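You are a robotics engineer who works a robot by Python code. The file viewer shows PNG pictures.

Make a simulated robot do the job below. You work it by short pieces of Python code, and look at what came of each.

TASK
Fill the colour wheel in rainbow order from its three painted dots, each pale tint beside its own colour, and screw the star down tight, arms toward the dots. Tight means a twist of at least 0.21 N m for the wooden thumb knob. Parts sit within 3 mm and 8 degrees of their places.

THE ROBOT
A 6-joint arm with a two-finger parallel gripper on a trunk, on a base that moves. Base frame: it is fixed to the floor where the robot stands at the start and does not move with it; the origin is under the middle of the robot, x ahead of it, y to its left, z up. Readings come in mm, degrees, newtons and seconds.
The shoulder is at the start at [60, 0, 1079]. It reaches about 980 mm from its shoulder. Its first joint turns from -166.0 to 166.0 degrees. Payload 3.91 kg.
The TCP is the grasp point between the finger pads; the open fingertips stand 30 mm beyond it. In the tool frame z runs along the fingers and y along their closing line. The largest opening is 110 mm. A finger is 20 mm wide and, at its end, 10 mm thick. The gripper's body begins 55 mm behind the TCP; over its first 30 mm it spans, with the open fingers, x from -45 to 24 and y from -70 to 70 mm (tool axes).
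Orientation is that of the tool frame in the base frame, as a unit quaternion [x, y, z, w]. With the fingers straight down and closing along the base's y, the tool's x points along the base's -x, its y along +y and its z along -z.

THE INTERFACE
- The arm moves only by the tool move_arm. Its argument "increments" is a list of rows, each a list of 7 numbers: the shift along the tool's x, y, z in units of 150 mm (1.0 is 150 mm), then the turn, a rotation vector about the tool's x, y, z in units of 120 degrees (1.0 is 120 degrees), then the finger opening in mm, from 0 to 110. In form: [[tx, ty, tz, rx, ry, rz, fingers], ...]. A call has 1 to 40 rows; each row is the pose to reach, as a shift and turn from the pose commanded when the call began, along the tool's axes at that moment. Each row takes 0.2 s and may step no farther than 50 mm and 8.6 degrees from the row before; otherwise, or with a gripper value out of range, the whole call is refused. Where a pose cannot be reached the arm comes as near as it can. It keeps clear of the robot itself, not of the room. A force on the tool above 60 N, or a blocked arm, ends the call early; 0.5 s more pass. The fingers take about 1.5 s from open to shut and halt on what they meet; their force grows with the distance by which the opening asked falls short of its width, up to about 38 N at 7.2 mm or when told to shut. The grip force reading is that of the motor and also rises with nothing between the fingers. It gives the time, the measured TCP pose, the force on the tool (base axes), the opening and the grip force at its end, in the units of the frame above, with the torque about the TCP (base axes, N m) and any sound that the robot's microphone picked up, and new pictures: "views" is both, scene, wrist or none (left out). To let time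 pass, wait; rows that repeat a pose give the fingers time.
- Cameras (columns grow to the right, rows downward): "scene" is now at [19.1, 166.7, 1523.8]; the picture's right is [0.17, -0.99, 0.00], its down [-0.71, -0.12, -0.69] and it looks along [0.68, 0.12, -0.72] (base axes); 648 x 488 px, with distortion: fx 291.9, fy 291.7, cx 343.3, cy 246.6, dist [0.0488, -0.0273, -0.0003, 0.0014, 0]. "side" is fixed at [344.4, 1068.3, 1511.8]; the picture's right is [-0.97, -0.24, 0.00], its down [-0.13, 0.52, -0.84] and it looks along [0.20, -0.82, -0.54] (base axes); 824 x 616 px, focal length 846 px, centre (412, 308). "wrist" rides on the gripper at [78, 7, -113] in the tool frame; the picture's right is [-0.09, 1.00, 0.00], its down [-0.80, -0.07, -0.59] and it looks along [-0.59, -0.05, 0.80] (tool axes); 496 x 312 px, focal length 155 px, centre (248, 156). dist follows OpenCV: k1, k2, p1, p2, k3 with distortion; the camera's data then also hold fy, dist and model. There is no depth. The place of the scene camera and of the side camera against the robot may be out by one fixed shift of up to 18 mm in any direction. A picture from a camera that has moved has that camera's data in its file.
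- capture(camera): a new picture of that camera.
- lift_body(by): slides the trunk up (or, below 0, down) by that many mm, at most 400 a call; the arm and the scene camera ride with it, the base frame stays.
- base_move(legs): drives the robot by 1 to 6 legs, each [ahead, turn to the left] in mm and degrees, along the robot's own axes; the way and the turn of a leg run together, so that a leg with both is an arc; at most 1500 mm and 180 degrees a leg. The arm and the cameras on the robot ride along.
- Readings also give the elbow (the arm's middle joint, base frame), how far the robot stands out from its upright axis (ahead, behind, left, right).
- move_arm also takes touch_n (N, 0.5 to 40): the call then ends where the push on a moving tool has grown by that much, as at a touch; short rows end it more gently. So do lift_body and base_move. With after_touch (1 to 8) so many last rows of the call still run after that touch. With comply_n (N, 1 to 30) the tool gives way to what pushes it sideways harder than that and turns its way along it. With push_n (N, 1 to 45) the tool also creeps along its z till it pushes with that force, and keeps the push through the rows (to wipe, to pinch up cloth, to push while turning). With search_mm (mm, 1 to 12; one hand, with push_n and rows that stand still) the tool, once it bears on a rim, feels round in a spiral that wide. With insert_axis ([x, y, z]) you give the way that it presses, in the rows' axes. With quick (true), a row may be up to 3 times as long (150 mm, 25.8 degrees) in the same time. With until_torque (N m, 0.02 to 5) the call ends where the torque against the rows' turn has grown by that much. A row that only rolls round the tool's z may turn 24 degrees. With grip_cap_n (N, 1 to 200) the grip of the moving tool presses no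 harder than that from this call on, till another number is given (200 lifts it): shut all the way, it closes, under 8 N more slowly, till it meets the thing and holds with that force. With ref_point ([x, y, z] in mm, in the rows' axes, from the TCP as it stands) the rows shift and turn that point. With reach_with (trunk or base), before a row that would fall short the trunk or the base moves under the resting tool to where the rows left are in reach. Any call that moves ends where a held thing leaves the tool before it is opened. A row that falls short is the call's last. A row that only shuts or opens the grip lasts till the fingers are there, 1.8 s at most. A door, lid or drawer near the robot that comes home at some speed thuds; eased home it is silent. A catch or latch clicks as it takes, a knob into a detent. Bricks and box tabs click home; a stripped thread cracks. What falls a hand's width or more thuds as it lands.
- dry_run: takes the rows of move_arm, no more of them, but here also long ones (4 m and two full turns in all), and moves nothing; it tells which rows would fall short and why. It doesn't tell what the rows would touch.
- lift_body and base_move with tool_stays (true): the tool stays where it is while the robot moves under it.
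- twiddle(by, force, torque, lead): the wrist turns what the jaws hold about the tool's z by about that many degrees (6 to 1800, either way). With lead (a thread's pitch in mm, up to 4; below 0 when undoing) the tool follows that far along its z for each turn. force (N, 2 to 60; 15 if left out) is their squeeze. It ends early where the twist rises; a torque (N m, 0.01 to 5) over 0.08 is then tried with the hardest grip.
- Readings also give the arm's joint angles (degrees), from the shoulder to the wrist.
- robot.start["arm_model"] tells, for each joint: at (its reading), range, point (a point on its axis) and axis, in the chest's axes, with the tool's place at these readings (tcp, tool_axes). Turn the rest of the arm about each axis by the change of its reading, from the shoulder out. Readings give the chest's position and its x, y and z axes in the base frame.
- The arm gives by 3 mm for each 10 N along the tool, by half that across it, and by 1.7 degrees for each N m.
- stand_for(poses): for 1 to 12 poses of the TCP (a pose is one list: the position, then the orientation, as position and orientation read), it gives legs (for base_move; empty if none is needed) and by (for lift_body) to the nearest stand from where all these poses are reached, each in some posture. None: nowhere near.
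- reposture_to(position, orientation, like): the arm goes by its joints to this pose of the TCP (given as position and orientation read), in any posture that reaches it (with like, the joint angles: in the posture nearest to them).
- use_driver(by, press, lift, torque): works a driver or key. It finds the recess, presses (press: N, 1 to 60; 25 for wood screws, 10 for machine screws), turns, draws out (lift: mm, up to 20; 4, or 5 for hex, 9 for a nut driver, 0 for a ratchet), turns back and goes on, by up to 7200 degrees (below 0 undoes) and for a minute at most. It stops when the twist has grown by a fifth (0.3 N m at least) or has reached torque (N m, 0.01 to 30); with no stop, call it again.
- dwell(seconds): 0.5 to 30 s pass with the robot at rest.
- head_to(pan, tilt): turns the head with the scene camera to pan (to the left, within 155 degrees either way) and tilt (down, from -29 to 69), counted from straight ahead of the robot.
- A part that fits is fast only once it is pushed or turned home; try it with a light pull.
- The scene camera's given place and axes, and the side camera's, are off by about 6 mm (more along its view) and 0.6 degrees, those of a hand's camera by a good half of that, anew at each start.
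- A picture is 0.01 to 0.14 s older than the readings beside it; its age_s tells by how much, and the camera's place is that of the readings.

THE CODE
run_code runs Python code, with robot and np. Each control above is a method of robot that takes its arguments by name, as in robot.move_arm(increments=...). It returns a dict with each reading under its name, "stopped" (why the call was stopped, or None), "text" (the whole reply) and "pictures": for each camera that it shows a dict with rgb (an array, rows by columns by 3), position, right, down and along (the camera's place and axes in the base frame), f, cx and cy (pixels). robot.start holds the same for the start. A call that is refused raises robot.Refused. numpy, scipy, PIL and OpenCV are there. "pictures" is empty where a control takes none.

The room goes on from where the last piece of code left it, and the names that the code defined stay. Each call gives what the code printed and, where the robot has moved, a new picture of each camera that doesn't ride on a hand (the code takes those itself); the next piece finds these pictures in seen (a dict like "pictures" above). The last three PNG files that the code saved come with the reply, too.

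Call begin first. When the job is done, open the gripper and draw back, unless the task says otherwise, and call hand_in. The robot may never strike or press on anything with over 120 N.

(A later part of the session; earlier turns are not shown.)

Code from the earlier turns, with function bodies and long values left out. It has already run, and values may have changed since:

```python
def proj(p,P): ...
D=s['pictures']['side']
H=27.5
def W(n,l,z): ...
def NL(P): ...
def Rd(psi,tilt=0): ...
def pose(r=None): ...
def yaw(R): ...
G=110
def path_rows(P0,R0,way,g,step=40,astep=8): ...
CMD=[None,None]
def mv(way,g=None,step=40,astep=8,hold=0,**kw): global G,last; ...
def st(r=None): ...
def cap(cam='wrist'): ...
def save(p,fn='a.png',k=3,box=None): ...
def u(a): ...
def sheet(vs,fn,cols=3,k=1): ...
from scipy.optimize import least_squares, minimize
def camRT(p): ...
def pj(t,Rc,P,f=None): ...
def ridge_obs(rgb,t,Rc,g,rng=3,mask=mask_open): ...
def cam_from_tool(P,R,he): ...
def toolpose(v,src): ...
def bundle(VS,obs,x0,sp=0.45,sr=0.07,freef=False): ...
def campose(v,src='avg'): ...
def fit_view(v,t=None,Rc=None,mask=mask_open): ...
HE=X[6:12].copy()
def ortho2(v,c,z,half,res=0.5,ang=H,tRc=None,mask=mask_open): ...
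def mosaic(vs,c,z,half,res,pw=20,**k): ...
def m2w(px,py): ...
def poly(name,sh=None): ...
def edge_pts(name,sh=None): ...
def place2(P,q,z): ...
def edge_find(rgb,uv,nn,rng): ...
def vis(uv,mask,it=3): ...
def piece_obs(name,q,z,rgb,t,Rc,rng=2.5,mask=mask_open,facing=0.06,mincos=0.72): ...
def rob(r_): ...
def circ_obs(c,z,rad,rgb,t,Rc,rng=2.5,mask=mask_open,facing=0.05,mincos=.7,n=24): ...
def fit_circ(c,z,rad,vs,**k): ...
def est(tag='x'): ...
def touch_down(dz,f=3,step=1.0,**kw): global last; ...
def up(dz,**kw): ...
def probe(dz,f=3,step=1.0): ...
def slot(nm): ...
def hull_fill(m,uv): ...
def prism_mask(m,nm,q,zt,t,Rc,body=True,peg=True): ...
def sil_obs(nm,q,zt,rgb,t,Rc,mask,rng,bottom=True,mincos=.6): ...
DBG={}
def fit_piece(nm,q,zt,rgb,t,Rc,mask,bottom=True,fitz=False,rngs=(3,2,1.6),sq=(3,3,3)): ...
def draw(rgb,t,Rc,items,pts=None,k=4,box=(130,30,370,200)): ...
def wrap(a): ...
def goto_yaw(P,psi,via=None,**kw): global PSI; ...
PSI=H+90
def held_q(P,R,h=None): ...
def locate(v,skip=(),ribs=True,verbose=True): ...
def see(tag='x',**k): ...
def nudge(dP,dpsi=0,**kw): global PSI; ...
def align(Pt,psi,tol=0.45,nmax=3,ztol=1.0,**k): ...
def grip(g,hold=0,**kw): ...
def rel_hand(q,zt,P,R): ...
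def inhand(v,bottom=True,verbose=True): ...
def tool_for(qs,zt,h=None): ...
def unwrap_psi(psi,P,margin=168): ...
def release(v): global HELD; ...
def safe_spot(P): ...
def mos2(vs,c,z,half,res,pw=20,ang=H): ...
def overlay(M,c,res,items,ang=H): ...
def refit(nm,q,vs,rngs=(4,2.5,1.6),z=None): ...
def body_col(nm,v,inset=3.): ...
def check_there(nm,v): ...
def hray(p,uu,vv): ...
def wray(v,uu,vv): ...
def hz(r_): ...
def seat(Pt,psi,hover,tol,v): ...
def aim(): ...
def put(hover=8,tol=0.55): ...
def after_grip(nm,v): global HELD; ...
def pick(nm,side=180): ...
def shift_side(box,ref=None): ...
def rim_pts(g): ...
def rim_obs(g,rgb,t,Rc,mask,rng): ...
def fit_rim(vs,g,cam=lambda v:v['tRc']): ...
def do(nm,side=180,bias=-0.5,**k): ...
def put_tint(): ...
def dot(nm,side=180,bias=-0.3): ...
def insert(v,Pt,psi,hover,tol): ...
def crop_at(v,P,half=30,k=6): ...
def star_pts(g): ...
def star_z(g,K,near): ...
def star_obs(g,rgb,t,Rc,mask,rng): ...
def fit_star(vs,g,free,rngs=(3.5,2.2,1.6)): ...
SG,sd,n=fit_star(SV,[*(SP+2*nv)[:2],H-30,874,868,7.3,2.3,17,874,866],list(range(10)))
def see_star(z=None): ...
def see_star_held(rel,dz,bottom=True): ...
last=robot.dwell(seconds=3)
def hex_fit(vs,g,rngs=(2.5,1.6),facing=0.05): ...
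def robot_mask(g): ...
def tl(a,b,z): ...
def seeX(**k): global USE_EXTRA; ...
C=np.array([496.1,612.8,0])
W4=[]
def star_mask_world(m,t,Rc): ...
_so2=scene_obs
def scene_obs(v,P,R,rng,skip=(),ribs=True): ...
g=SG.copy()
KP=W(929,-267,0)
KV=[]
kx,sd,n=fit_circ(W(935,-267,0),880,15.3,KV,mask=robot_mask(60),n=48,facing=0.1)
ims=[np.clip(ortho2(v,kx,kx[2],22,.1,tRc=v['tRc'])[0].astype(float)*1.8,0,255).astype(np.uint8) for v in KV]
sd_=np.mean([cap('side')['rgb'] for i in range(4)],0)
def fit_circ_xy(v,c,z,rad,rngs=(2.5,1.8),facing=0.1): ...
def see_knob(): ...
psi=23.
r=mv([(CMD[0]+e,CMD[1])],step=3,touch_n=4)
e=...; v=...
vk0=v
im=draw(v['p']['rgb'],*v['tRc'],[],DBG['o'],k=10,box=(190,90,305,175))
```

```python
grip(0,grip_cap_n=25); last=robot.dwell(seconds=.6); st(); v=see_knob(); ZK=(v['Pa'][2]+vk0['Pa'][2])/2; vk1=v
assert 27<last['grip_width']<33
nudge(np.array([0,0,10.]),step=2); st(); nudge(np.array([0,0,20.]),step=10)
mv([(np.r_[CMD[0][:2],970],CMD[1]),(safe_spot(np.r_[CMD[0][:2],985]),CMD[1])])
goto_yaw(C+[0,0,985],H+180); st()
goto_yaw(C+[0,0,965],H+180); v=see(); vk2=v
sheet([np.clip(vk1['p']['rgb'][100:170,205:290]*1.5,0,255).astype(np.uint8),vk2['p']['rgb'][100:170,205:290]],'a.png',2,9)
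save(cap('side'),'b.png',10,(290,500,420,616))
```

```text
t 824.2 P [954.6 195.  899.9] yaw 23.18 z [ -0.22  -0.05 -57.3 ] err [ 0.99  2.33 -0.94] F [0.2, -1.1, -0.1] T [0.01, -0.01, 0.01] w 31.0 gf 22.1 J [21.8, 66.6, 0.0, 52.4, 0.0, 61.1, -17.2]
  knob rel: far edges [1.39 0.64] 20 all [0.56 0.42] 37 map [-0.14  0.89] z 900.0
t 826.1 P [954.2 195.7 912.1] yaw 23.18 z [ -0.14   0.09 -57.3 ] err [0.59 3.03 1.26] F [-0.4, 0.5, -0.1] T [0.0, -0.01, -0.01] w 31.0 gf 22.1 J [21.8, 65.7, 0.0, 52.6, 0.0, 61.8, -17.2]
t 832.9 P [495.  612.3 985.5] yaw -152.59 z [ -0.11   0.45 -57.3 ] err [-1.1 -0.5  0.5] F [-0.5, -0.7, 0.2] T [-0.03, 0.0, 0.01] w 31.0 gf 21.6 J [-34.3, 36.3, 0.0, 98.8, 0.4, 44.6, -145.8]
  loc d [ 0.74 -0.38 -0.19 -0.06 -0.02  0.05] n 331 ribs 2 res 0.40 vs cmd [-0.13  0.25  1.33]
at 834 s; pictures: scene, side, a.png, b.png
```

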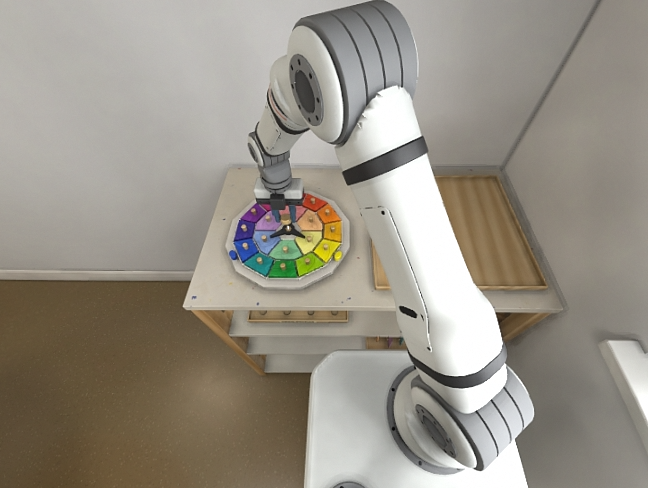

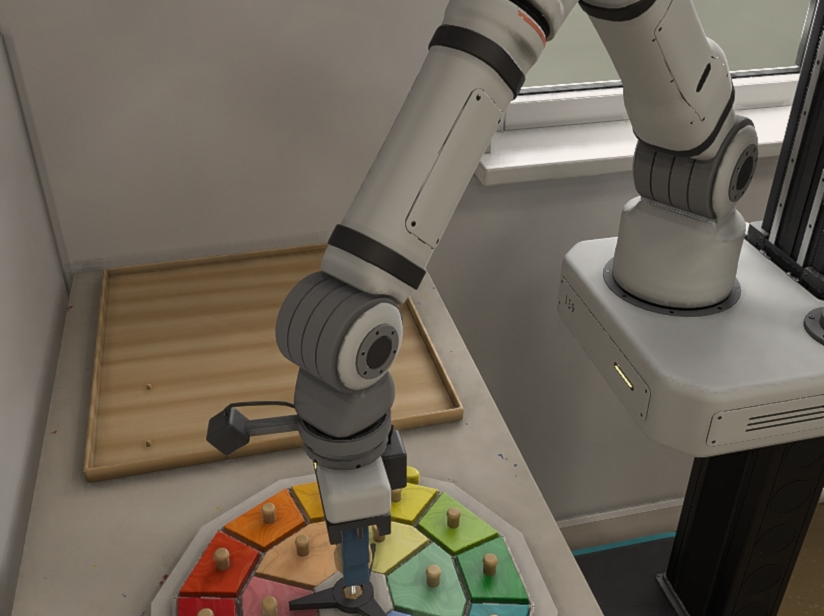

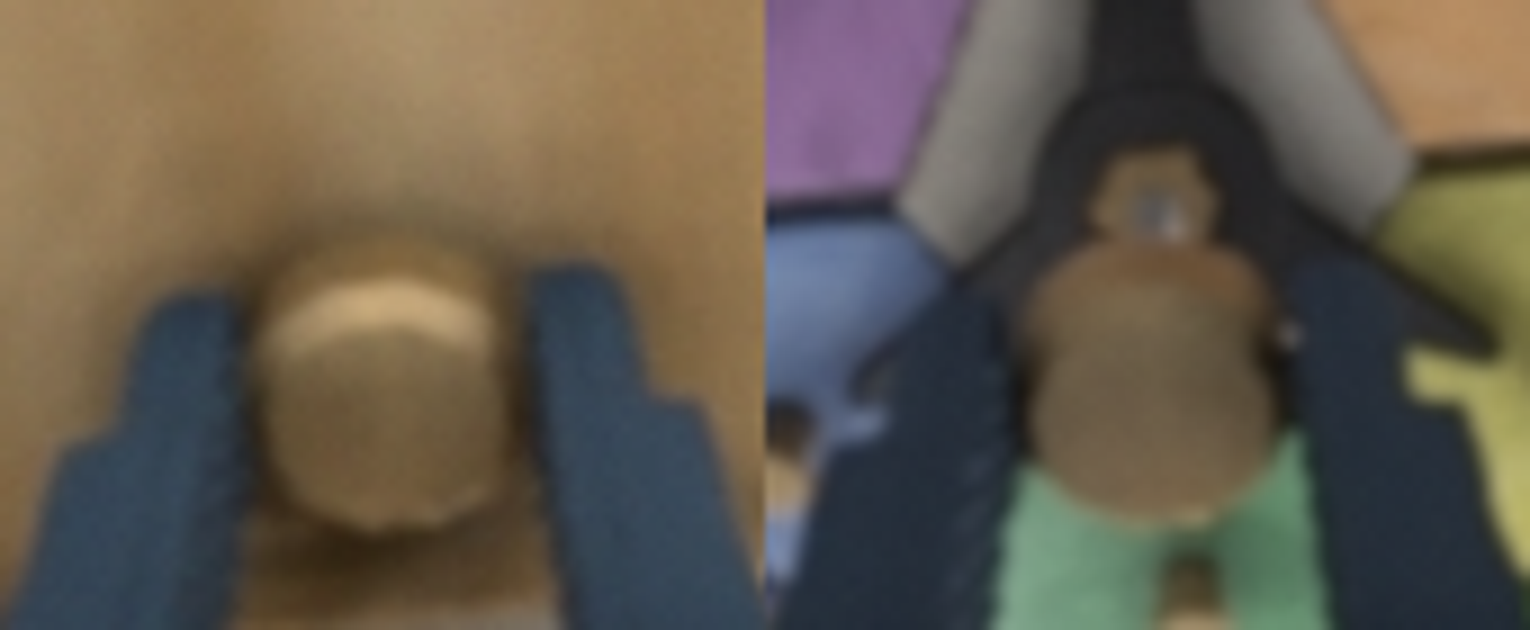

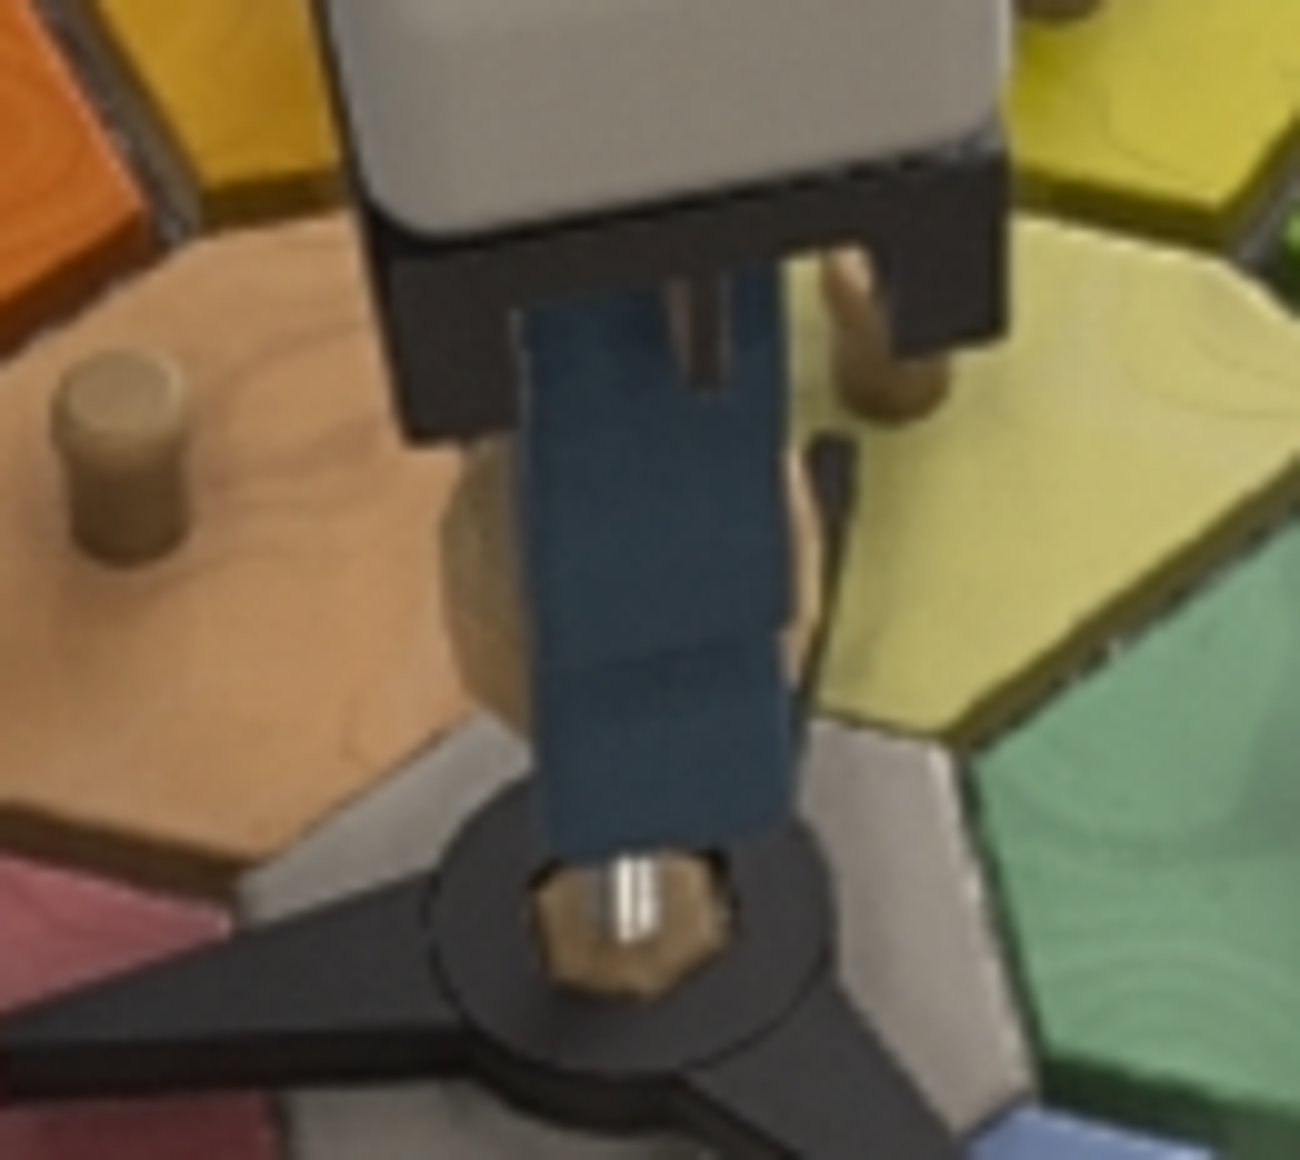

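```python
KDZ=ZK-865.9; print(KDZ)
EXTRA=[np.array([[17*u(a)[0],17*u(a)[1],z] for a in range(0,360,30) for z in (KDZ-18,KDZ)])]
PK=C-0.2*u(PSI)+[0,0,950]
nudge(PK-v['Pl'],step=5)
for i in range(6):
    v=seeX(verbose=False); e=PK-v['Pl']; print(e,v['Rl'].as_matrix()[:2,2]*57.3)
    if np.linalg.norm(e[:2])<.35 or i==5: break
    nudge(np.r_[e[:2]*.7,0])
r,v=probe(14,f=3,step=0.6); print(r['text']); v=seeX(); print(v['Pl']-C,'knob bottom',v['Pl'][2]-KDZ)
save(v['p'],'a.png',10,(190,90,305,175)); save(cap('side'),'b.png',10,(290,500,420,616))
```

```text
34.83027858146181
[-0.29 -0.72  0.91] [-0.03  0.3 ]
[-0.29 -0.74  0.91] [-0.03  0.3 ]
[0.01 0.48 0.26] [-0.04  0.29]
[-0.27  0.23  0.87] [-0.06  0.31]
[-0.45  0.11  1.12] [-0.08  0.29]
[ 0.83 -0.42  1.4 ] [-0.09  0.28]
probe True [494.7  613.75 944.42] xy err [-0.8   1.55] [-1.6, -0.8, 0.1] [0.0, -0.2, 1.0]
t: 844.0
position: [495.4, 614.1, 944.2]
orientation: [0.971, 0.237, 0.0, -0.002]
contact_force: [-1.6, -0.8, 0.1]
ft_torque: [0.02, -0.04, 0.02]
grip_width: 31.0
gripper_force: 22.4
joint angles: [-34.3, 40.4, 0.0, 99.3, 0.4, 40.0, -145.9]
elbow: [370.7, 372.3, 1410.5]
joints allow a turn about the tool's z of: [310.0, -20.0]
trunk travel left (down, up): [-553.0, 57.0]
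robot x, y, heading: [180.8, 94.6, 27.8]
stands out: [623.0, 260.0, 371.0, 263.0]
chest position: [181.8, 93.2, 1127.3]
chest axes: [[0.886, 0.4636, -0.0001], [-0.4636, 0.886, 0.0], [0.0001, 0.0001, 1.0]]
head pan, tilt: [0.0, 55.1]
stopped in row 14: the force on the tool changed by as much as was asked; the commanded pose now lies on the row's line, as far along as the tool got
  loc d [ 1.11 -0.1  -0.4  -0.02  0.02  0.06] n 278 ribs 3 res 0.46 vs cmd [ 0.31  1.51 -0.4 ]
[ -0.29   0.91 944.01] knob bottom 909.1815510364175
at 845 s; pictures: scene, side, a.png, b.png
```

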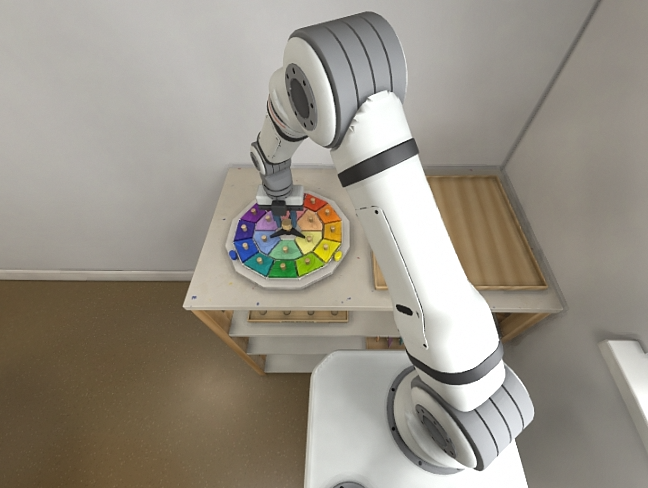

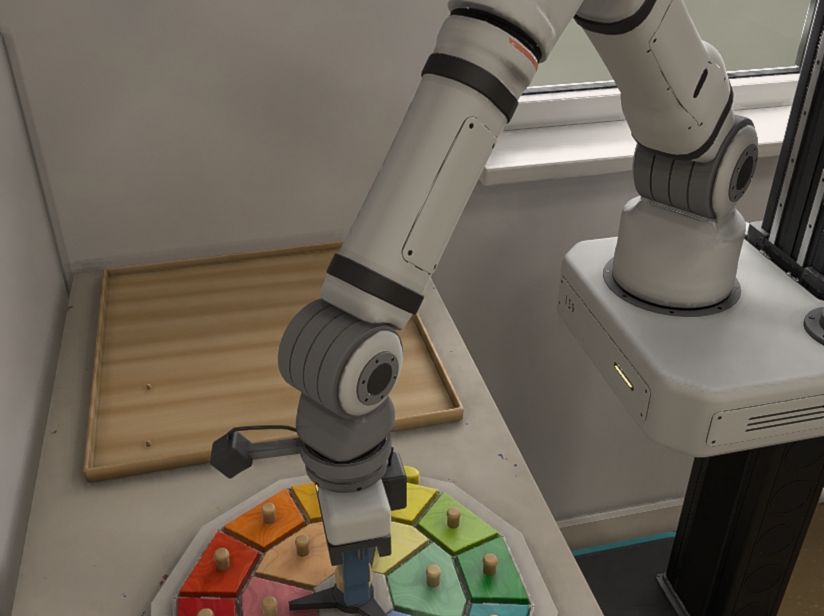

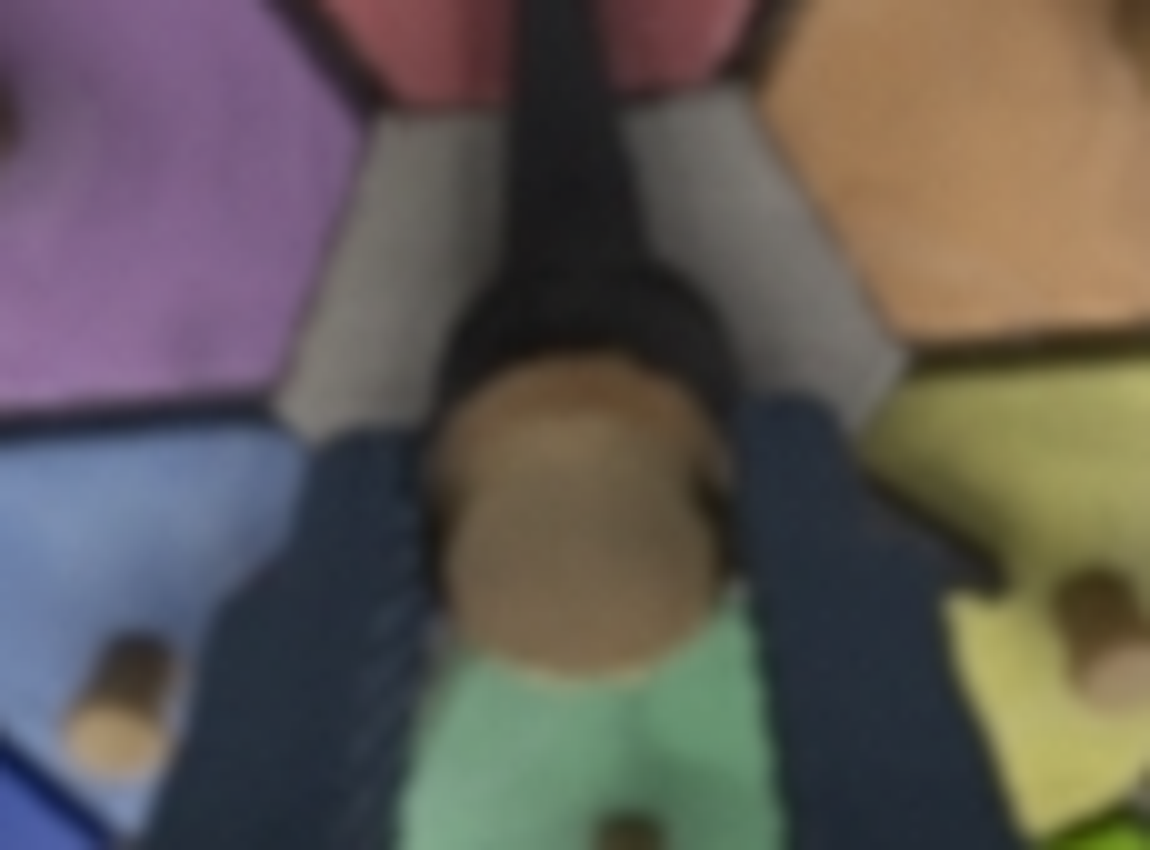

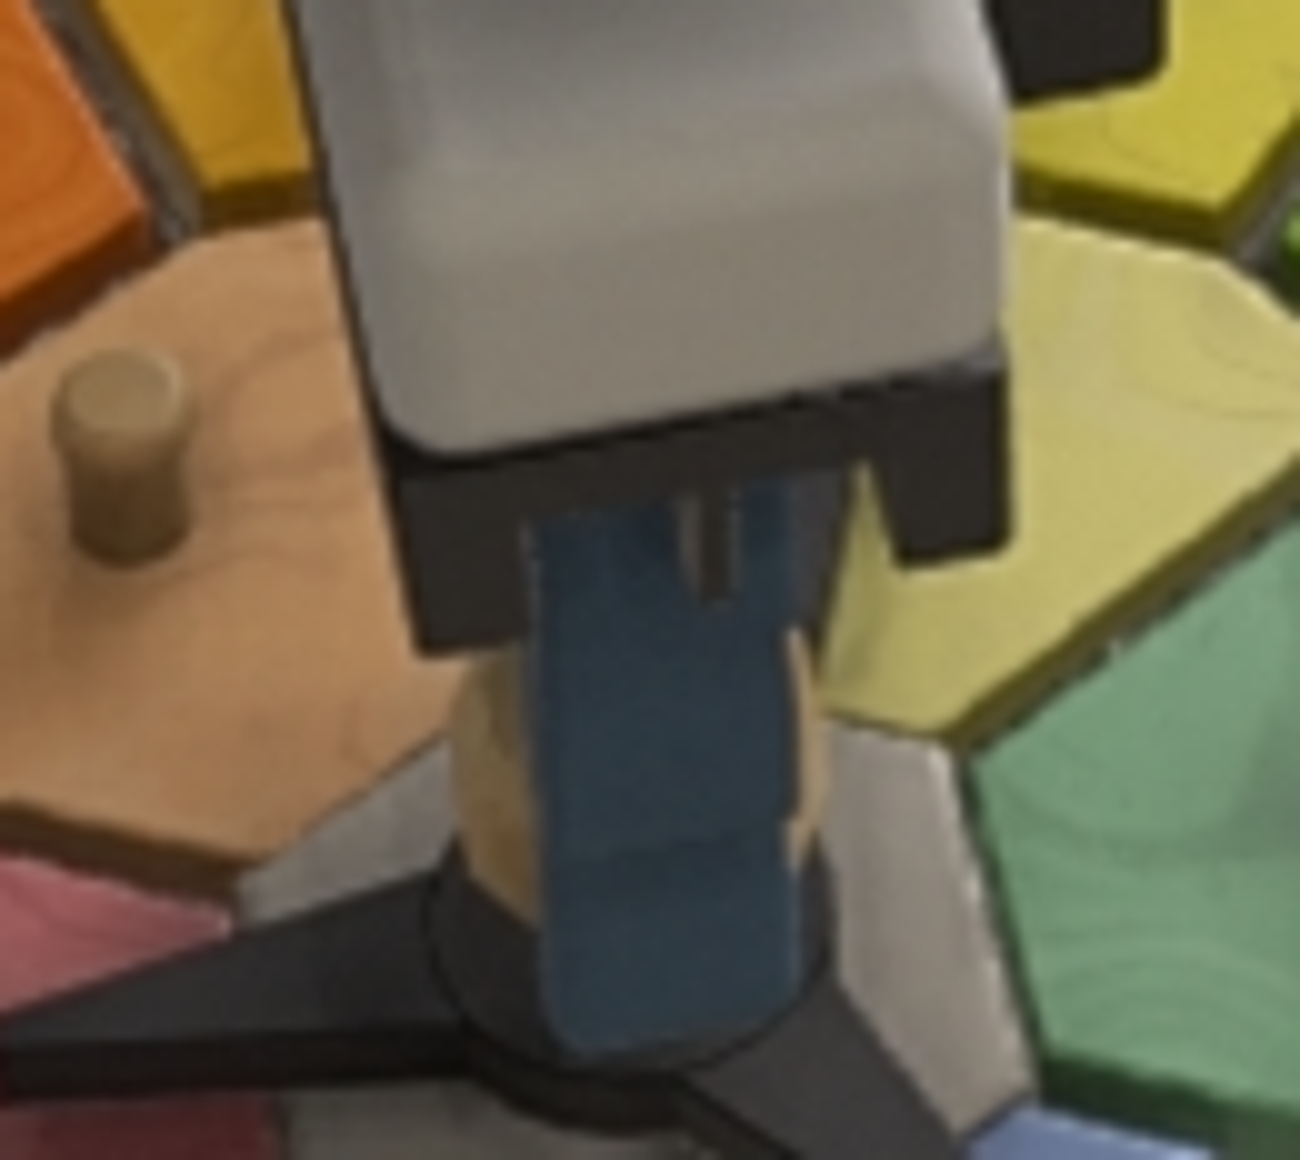

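```python
def side_avg(n=3):
    p=cap('side'); return np.mean([p['rgb']]+[cap('side')['rgb'] for i in range(n-1)],0)
nudge(np.array([0,0,5.]),step=2)
KS=[]
for dpsi in (180,90,0,-90):
    goto_yaw(CMD[0],H+dpsi); v=seeX(verbose=False); v['side']=side_avg(); KS.append(v)
    print(dpsi,v['Pl']-C,v['Pa']-C,v['Rl'].as_matrix()[:2,2]*57.3, 'pred side uv of TCP axis',proj(D,v['Pl']+v['Rl'].apply([0,0,24]))-proj(D,C+[0,0,897]))
sheet([np.clip(v['side'][548:612,322:386]*1.3,0,255).astype(np.uint8) for v in KS],'a.png',2,10)
sheet([v['p']['rgb'][105:165,218:278] for v in KS],'b.png',4,6)
```

```text
180 [ -0.47   0.81 948.16] [ -0.66   0.31 947.91] [-0.04  0.29] pred side uv of TCP axis [[ -0.63 -19.84]]
90 [ -0.62   0.1  948.  ] [ -1.51   0.12 948.05] [-0.    0.05] pred side uv of TCP axis [[ -0.2  -20.45]]
0 [ -0.74   0.09 948.84] [ -1.15   0.27 948.42] [-0.07  0.19] pred side uv of TCP axis [[ -0.08 -21.02]]
-90 [ -1.4    1.1  947.95] [ -0.76  -0.09 948.54] [ 0.02 -0.12] pred side uv of TCP axis [[  0.36 -19.36]]
at 857 s; pictures: scene, side, a.png, b.png
```

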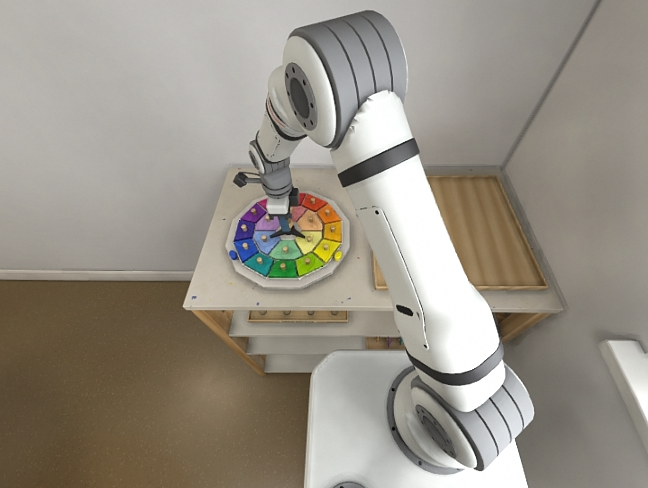

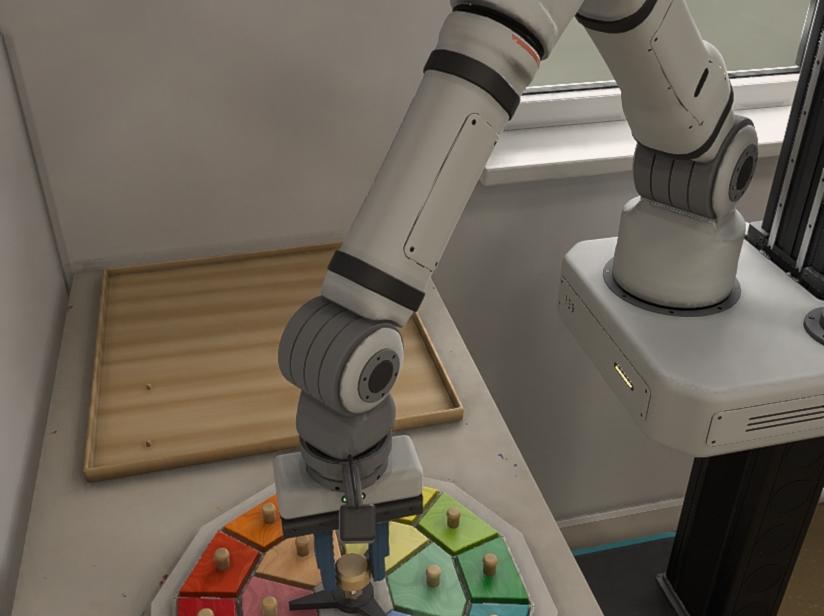

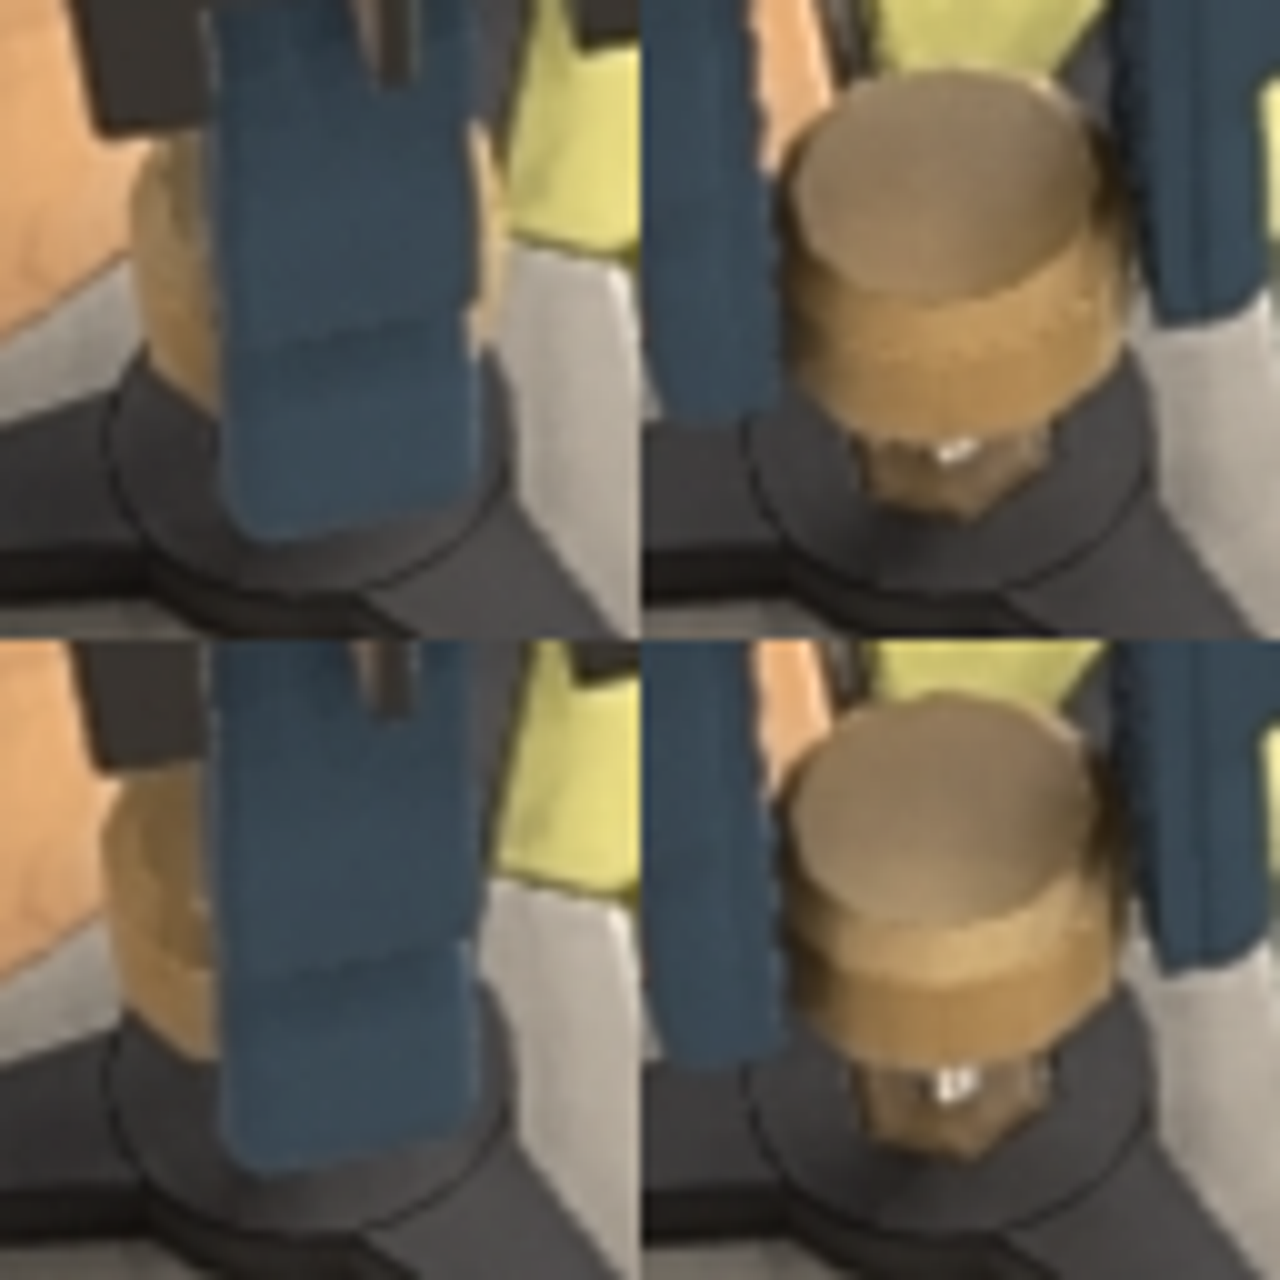

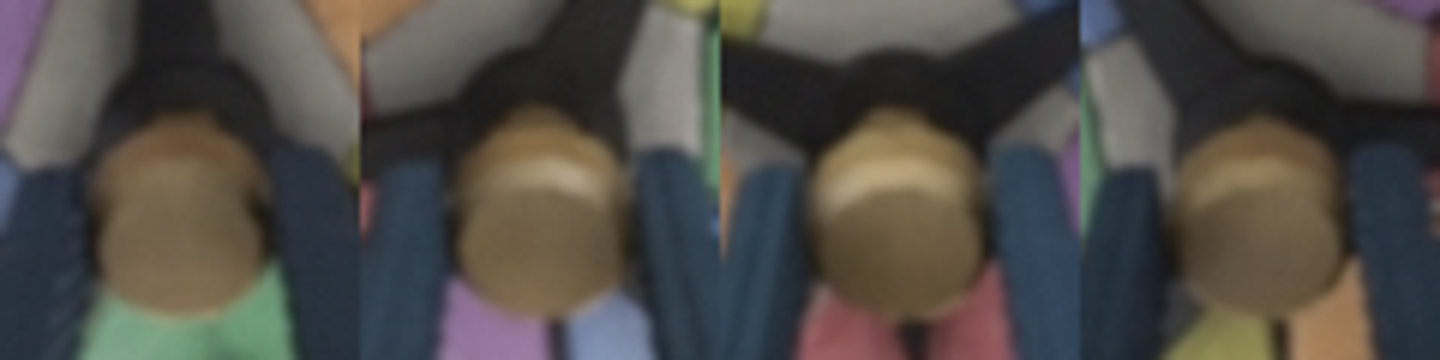

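```python
KOFF=1.2
goto_yaw(CMD[0],H+190)
PK=C-KOFF*u(PSI)+[0,0,948]
for i in range(7):
    v=seeX(verbose=False); e=PK-(v['Pl']*.75+v['Pa']*.25)-np.r_[v['Rl'].apply([0,0,35])[:2],0]; print(e)
    if np.linalg.norm(e[:2])<.4 or i==6: break
    nudge(np.r_[e[:2]*.7,0])
r,v=probe(12,f=4,step=0.6); print(r['text'][-200:]); v=seeX(); print(v['Pl']+KOFF*u(PSI)-C,'knob bottom',v['Pl'][2]-KDZ); print(robot.dwell(seconds=1)['text'][:260])
save(cap('side'),'b.png',10,(290,500,420,616))
```

```text
[ 1.39 -0.81  0.2 ]
[ 0.8   0.26 -0.48]
[-0.14  0.08 -0.32]
probe True [496.75 613.26 937.08] xy err [-0.29  1.45] [-0.6, 0.0, 1.2] [-0.3, 0.4, 1.4]
], [0.0, 0.0001, 1.0]]
head pan, tilt: [0.0, 55.1]
stopped in row 20: the force on the tool changed by as much as was asked; the commanded pose now lies on the row's line, as far along as the tool got
  loc d [ 0.67  0.75 -0.49 -0.06 -0.02  0.09] n 249 ribs 2 res 0.44 vs cmd [ 0.38  2.2  -0.49]
[  0.36   0.48 936.59] knob bottom 901.7639872859012
t: 873.6
position: [496.7, 612.5, 937.3]
orientation: [0.947, 0.321, -0.001, 0.001]
contact_force: [-0.9, -0.7, 1.1]
mean force: [-0.18, 0.02, 1.2]
ft_torque: [0.01, 0.02, -0.01]
grip_width: 31.0
gripper_force: 22.6
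joint angles: [-34.2, 41.4, 0.0, 98.8, 0.0,
at 874 s; pictures: scene, side, b.png
```

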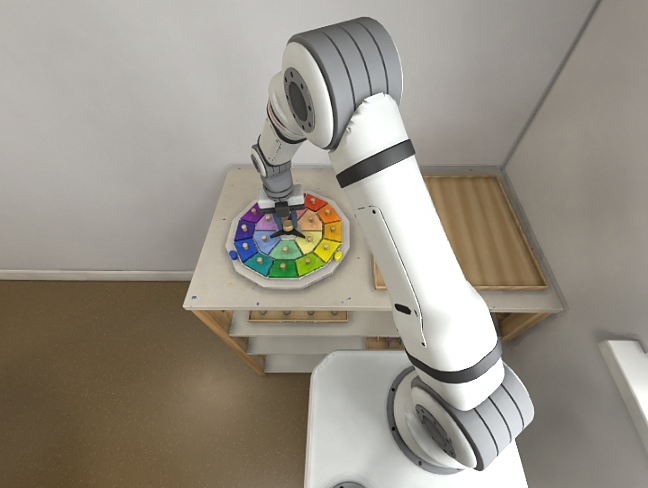

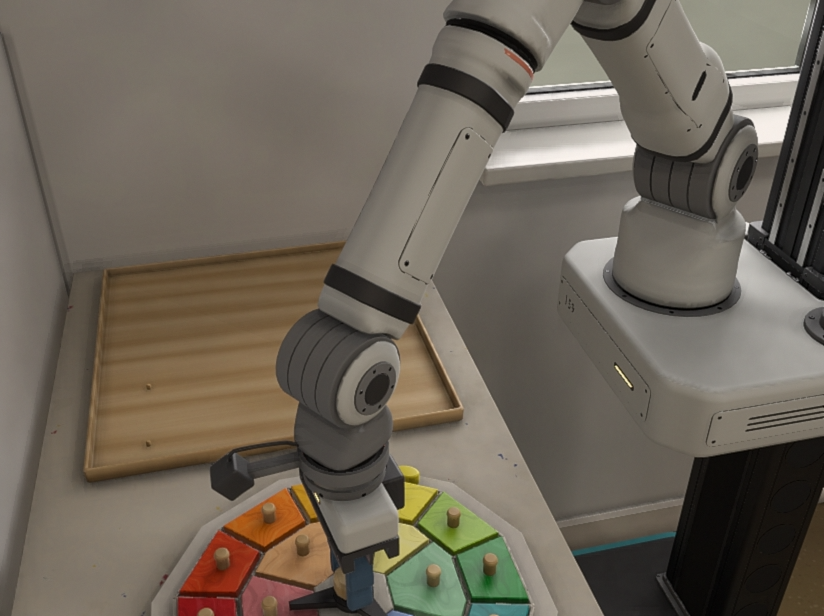

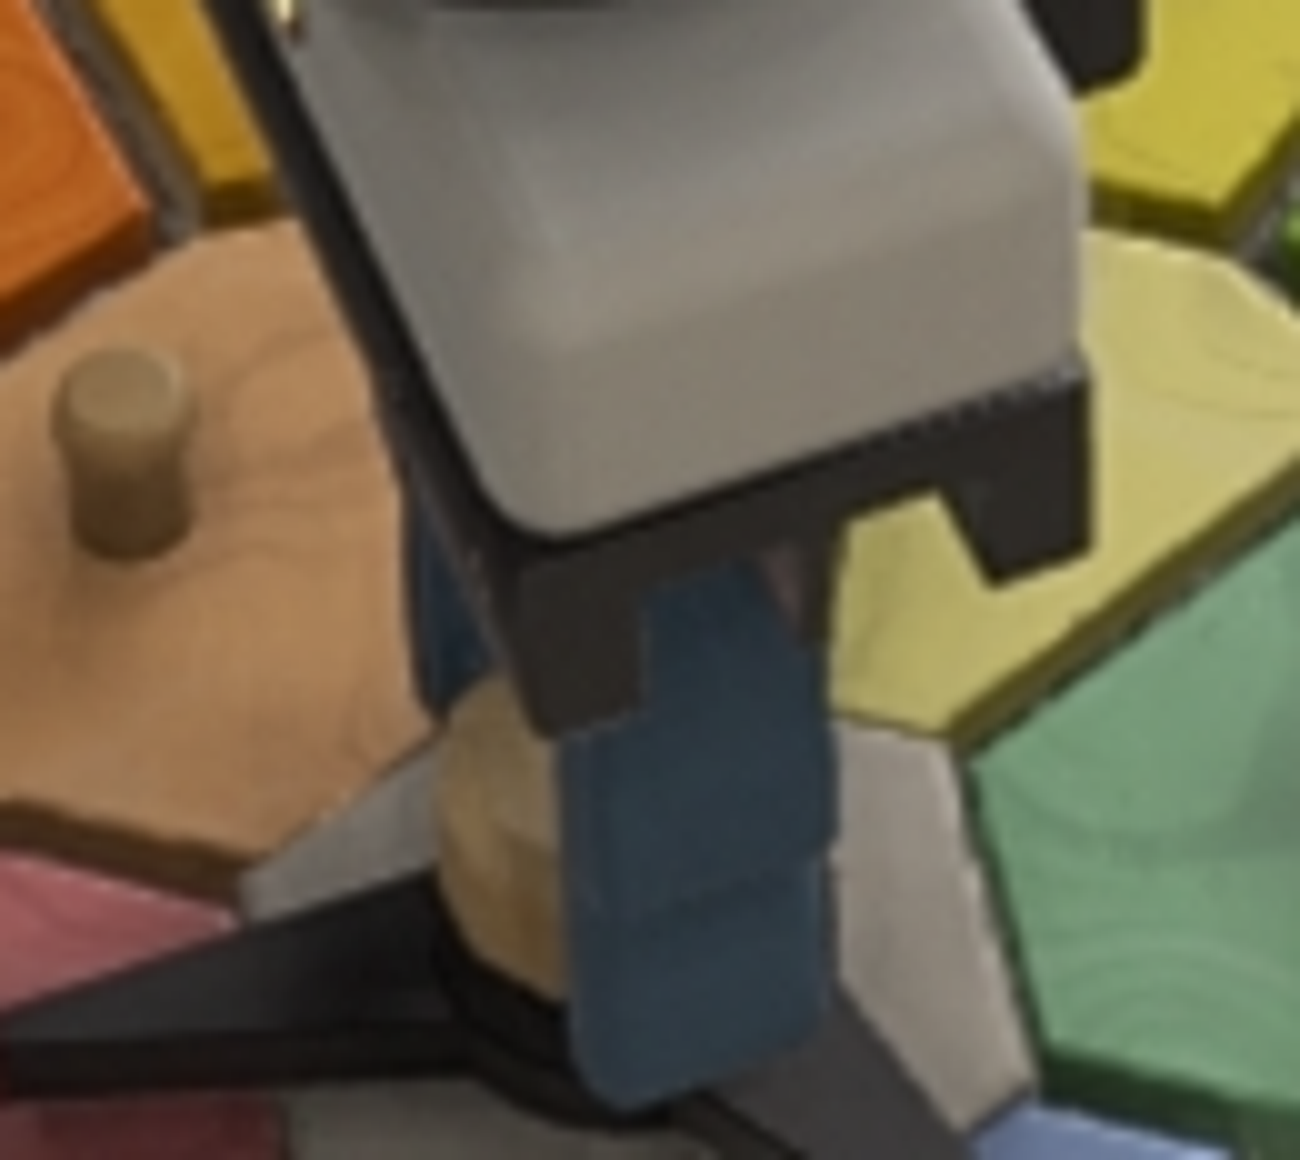

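```python
def turn(deg,step=8,off=0.,**kw):
    global last,PSI
    n=int(np.ceil(abs(deg)/step)); rows=[[0,0,0,0,0,deg*i/n/120,G] for i in range(1,n+1)]
    if off: kw['ref_point']=[-off,0,0]
    last=robot.move_arm(increments=rows,**kw); P,R=pose()
    new=PSI-deg if not last['stopped'] else PSI-deg/2+wrap(yaw(R)-(PSI-deg/2))
    CMD[0]=CMD[0]+off*(u(PSI)-u(new)); PSI=new; CMD[1]=Rd(PSI)
    if 'push_n' in kw: CMD[0][2]=P[2]-0.3*last['contact_force'][2]
    tail=last['text'].split('head pan')[1].split('\n')[1:]
    print('psi %.1f (meas %.1f)'%(PSI,yaw(R)),'P',P-C,'F',last['contact_force'],'T',last['ft_torque'],'w',last['grip_width'],'J7',last['joint angles'][-1],tail,[l for l in last['text'].split('\n') if 'sound' in l or 'heard' in l])
    return last
for i in range(4):
    r=turn(78,step=6.5,off=KOFF,push_n=4,until_torque=0.12)
    if r['stopped']: break
v=seeX(); print(v['Pl']+KOFF*u(PSI)-C,'knob bottom',v['Pl'][2]-KDZ)
save(cap('side'),'b.png',10,(290,500,420,616))
```

```text
psi 139.5 (meas 139.8) P [  1.   -0.2 937. ] F [-2.4, 2.4, 2.3] T [0.01, 0.0, 0.05] w 31.0 J7 -78.3 [] []
psi 61.5 (meas 61.6) P [  0.1  -0.8 935.8] F [-1.0, -0.5, 3.1] T [0.04, 0.02, 0.03] w 31.0 J7 0.6 [] []
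psi -16.5 (meas -16.6) P [ -0.7  -0.6 936.6] F [-1.1, -0.5, 2.8] T [0.0, 0.0, 0.04] w 31.0 J7 78.8 [] []
psi -94.5 (meas -94.5) P [ -0.2   0.9 936.1] F [0.7, 0.5, 3.1] T [0.02, 0.0, 0.02] w 31.0 J7 156.6 [] []
  loc d [ 0.53  1.27 -0.13 -0.    0.04 -0.02] n 231 ribs 0 res 0.45 vs cmd [0.08 2.21 0.21]
[  0.06   0.49 935.38] knob bottom 900.547948368911
at 886 s; pictures: scene, side, b.png
```

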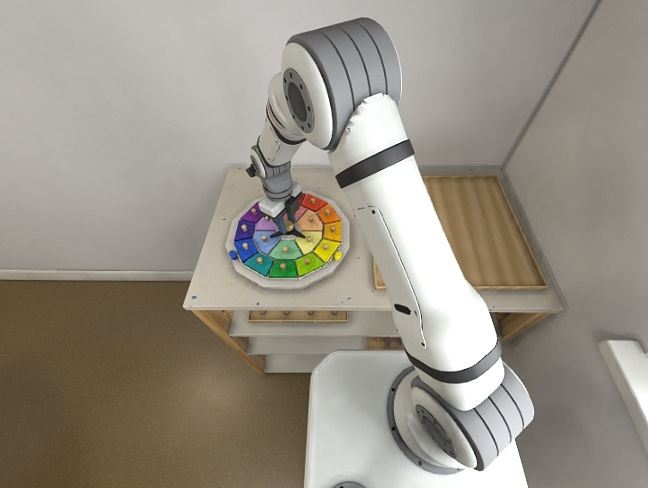

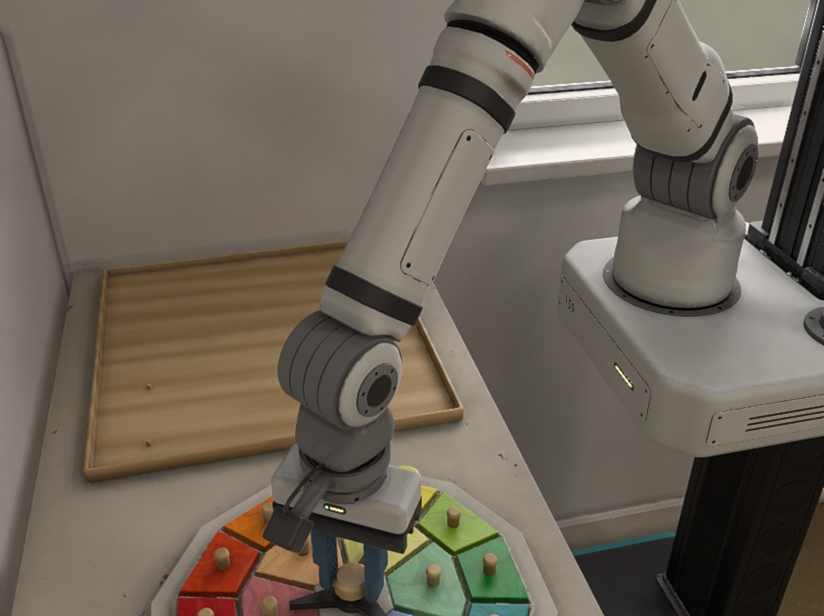

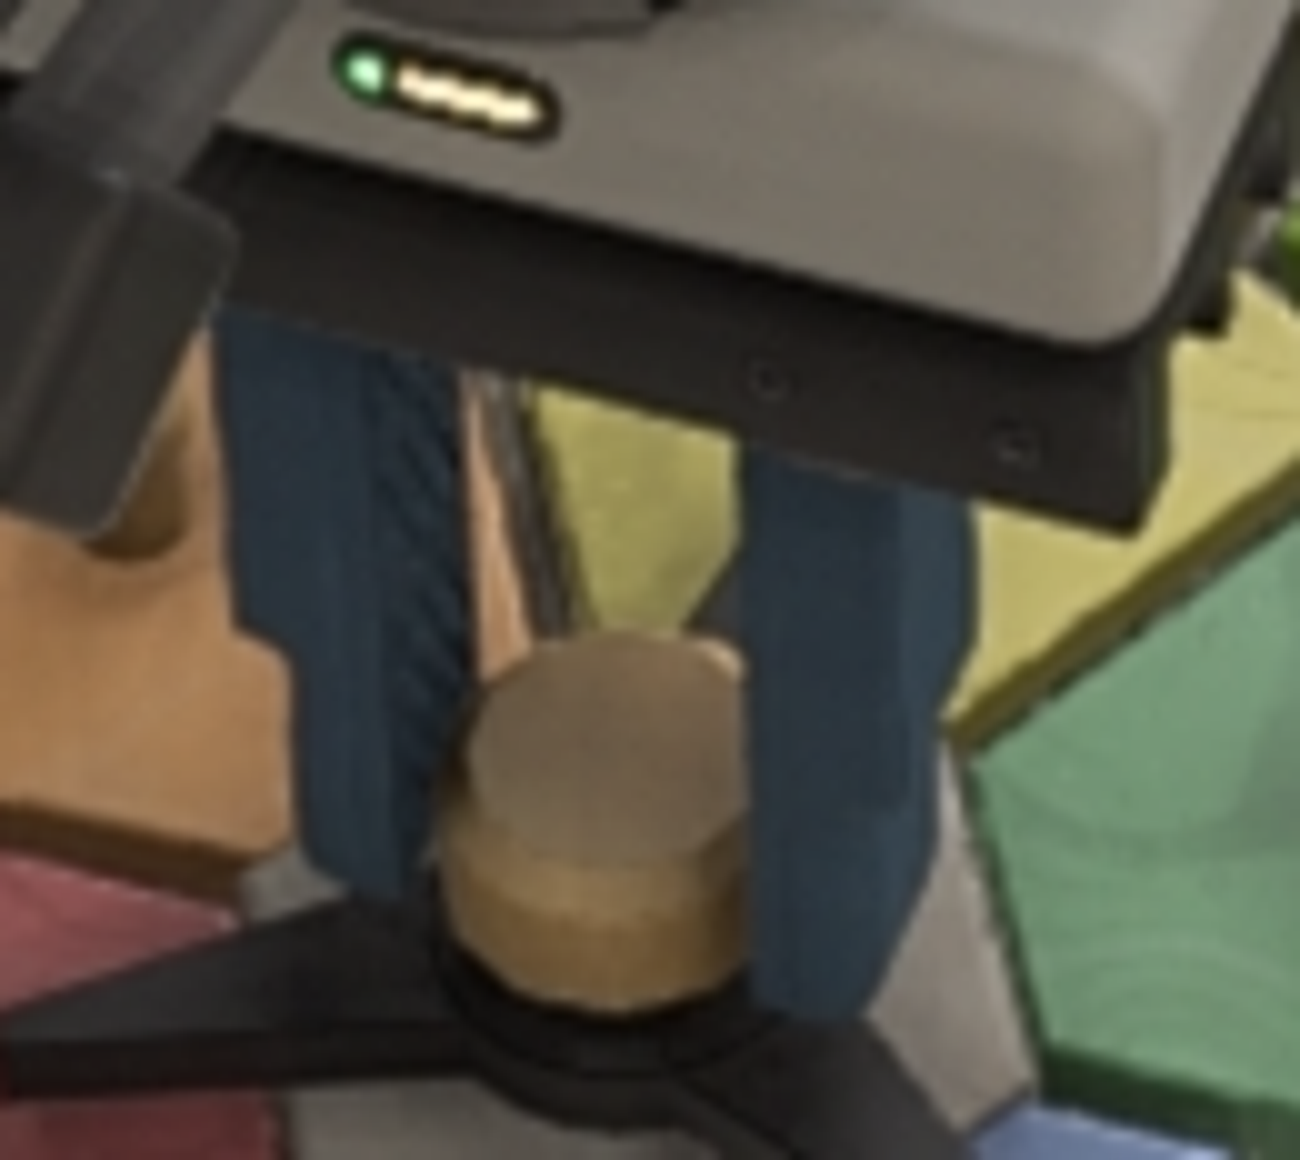

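```python
z0=CMD[0][2]
rows=path_rows(CMD[0],CMD[1],[(CMD[0]+[0,0,3.],CMD[1])],G,0.4)
last=robot.move_arm(increments=rows,touch_n=7); print(last['text'][:200],last['stopped'])
v=est(); print(v['Pa'],last['text'].split('\n')[4])
CMD[0][2]=v['Pa'][2] if 'changed' in str(rows) else CMD[0][2]
```

```text
t: 887.3
position: [495.9, 613.7, 936.1]
orientation: [0.734, 0.679, 0.001, 0.001]
contact_force: [1.9, 0.1, -3.9]
ft_torque: [0.0, 0.02, -0.03]
grip_width: 31.0
gripper_force: 22.1
joint angles: [-34 None
[495.72 613.26 935.62] mean force: [2.31, 0.34, -4.55]
at 888 s; pictures: scene, side
```

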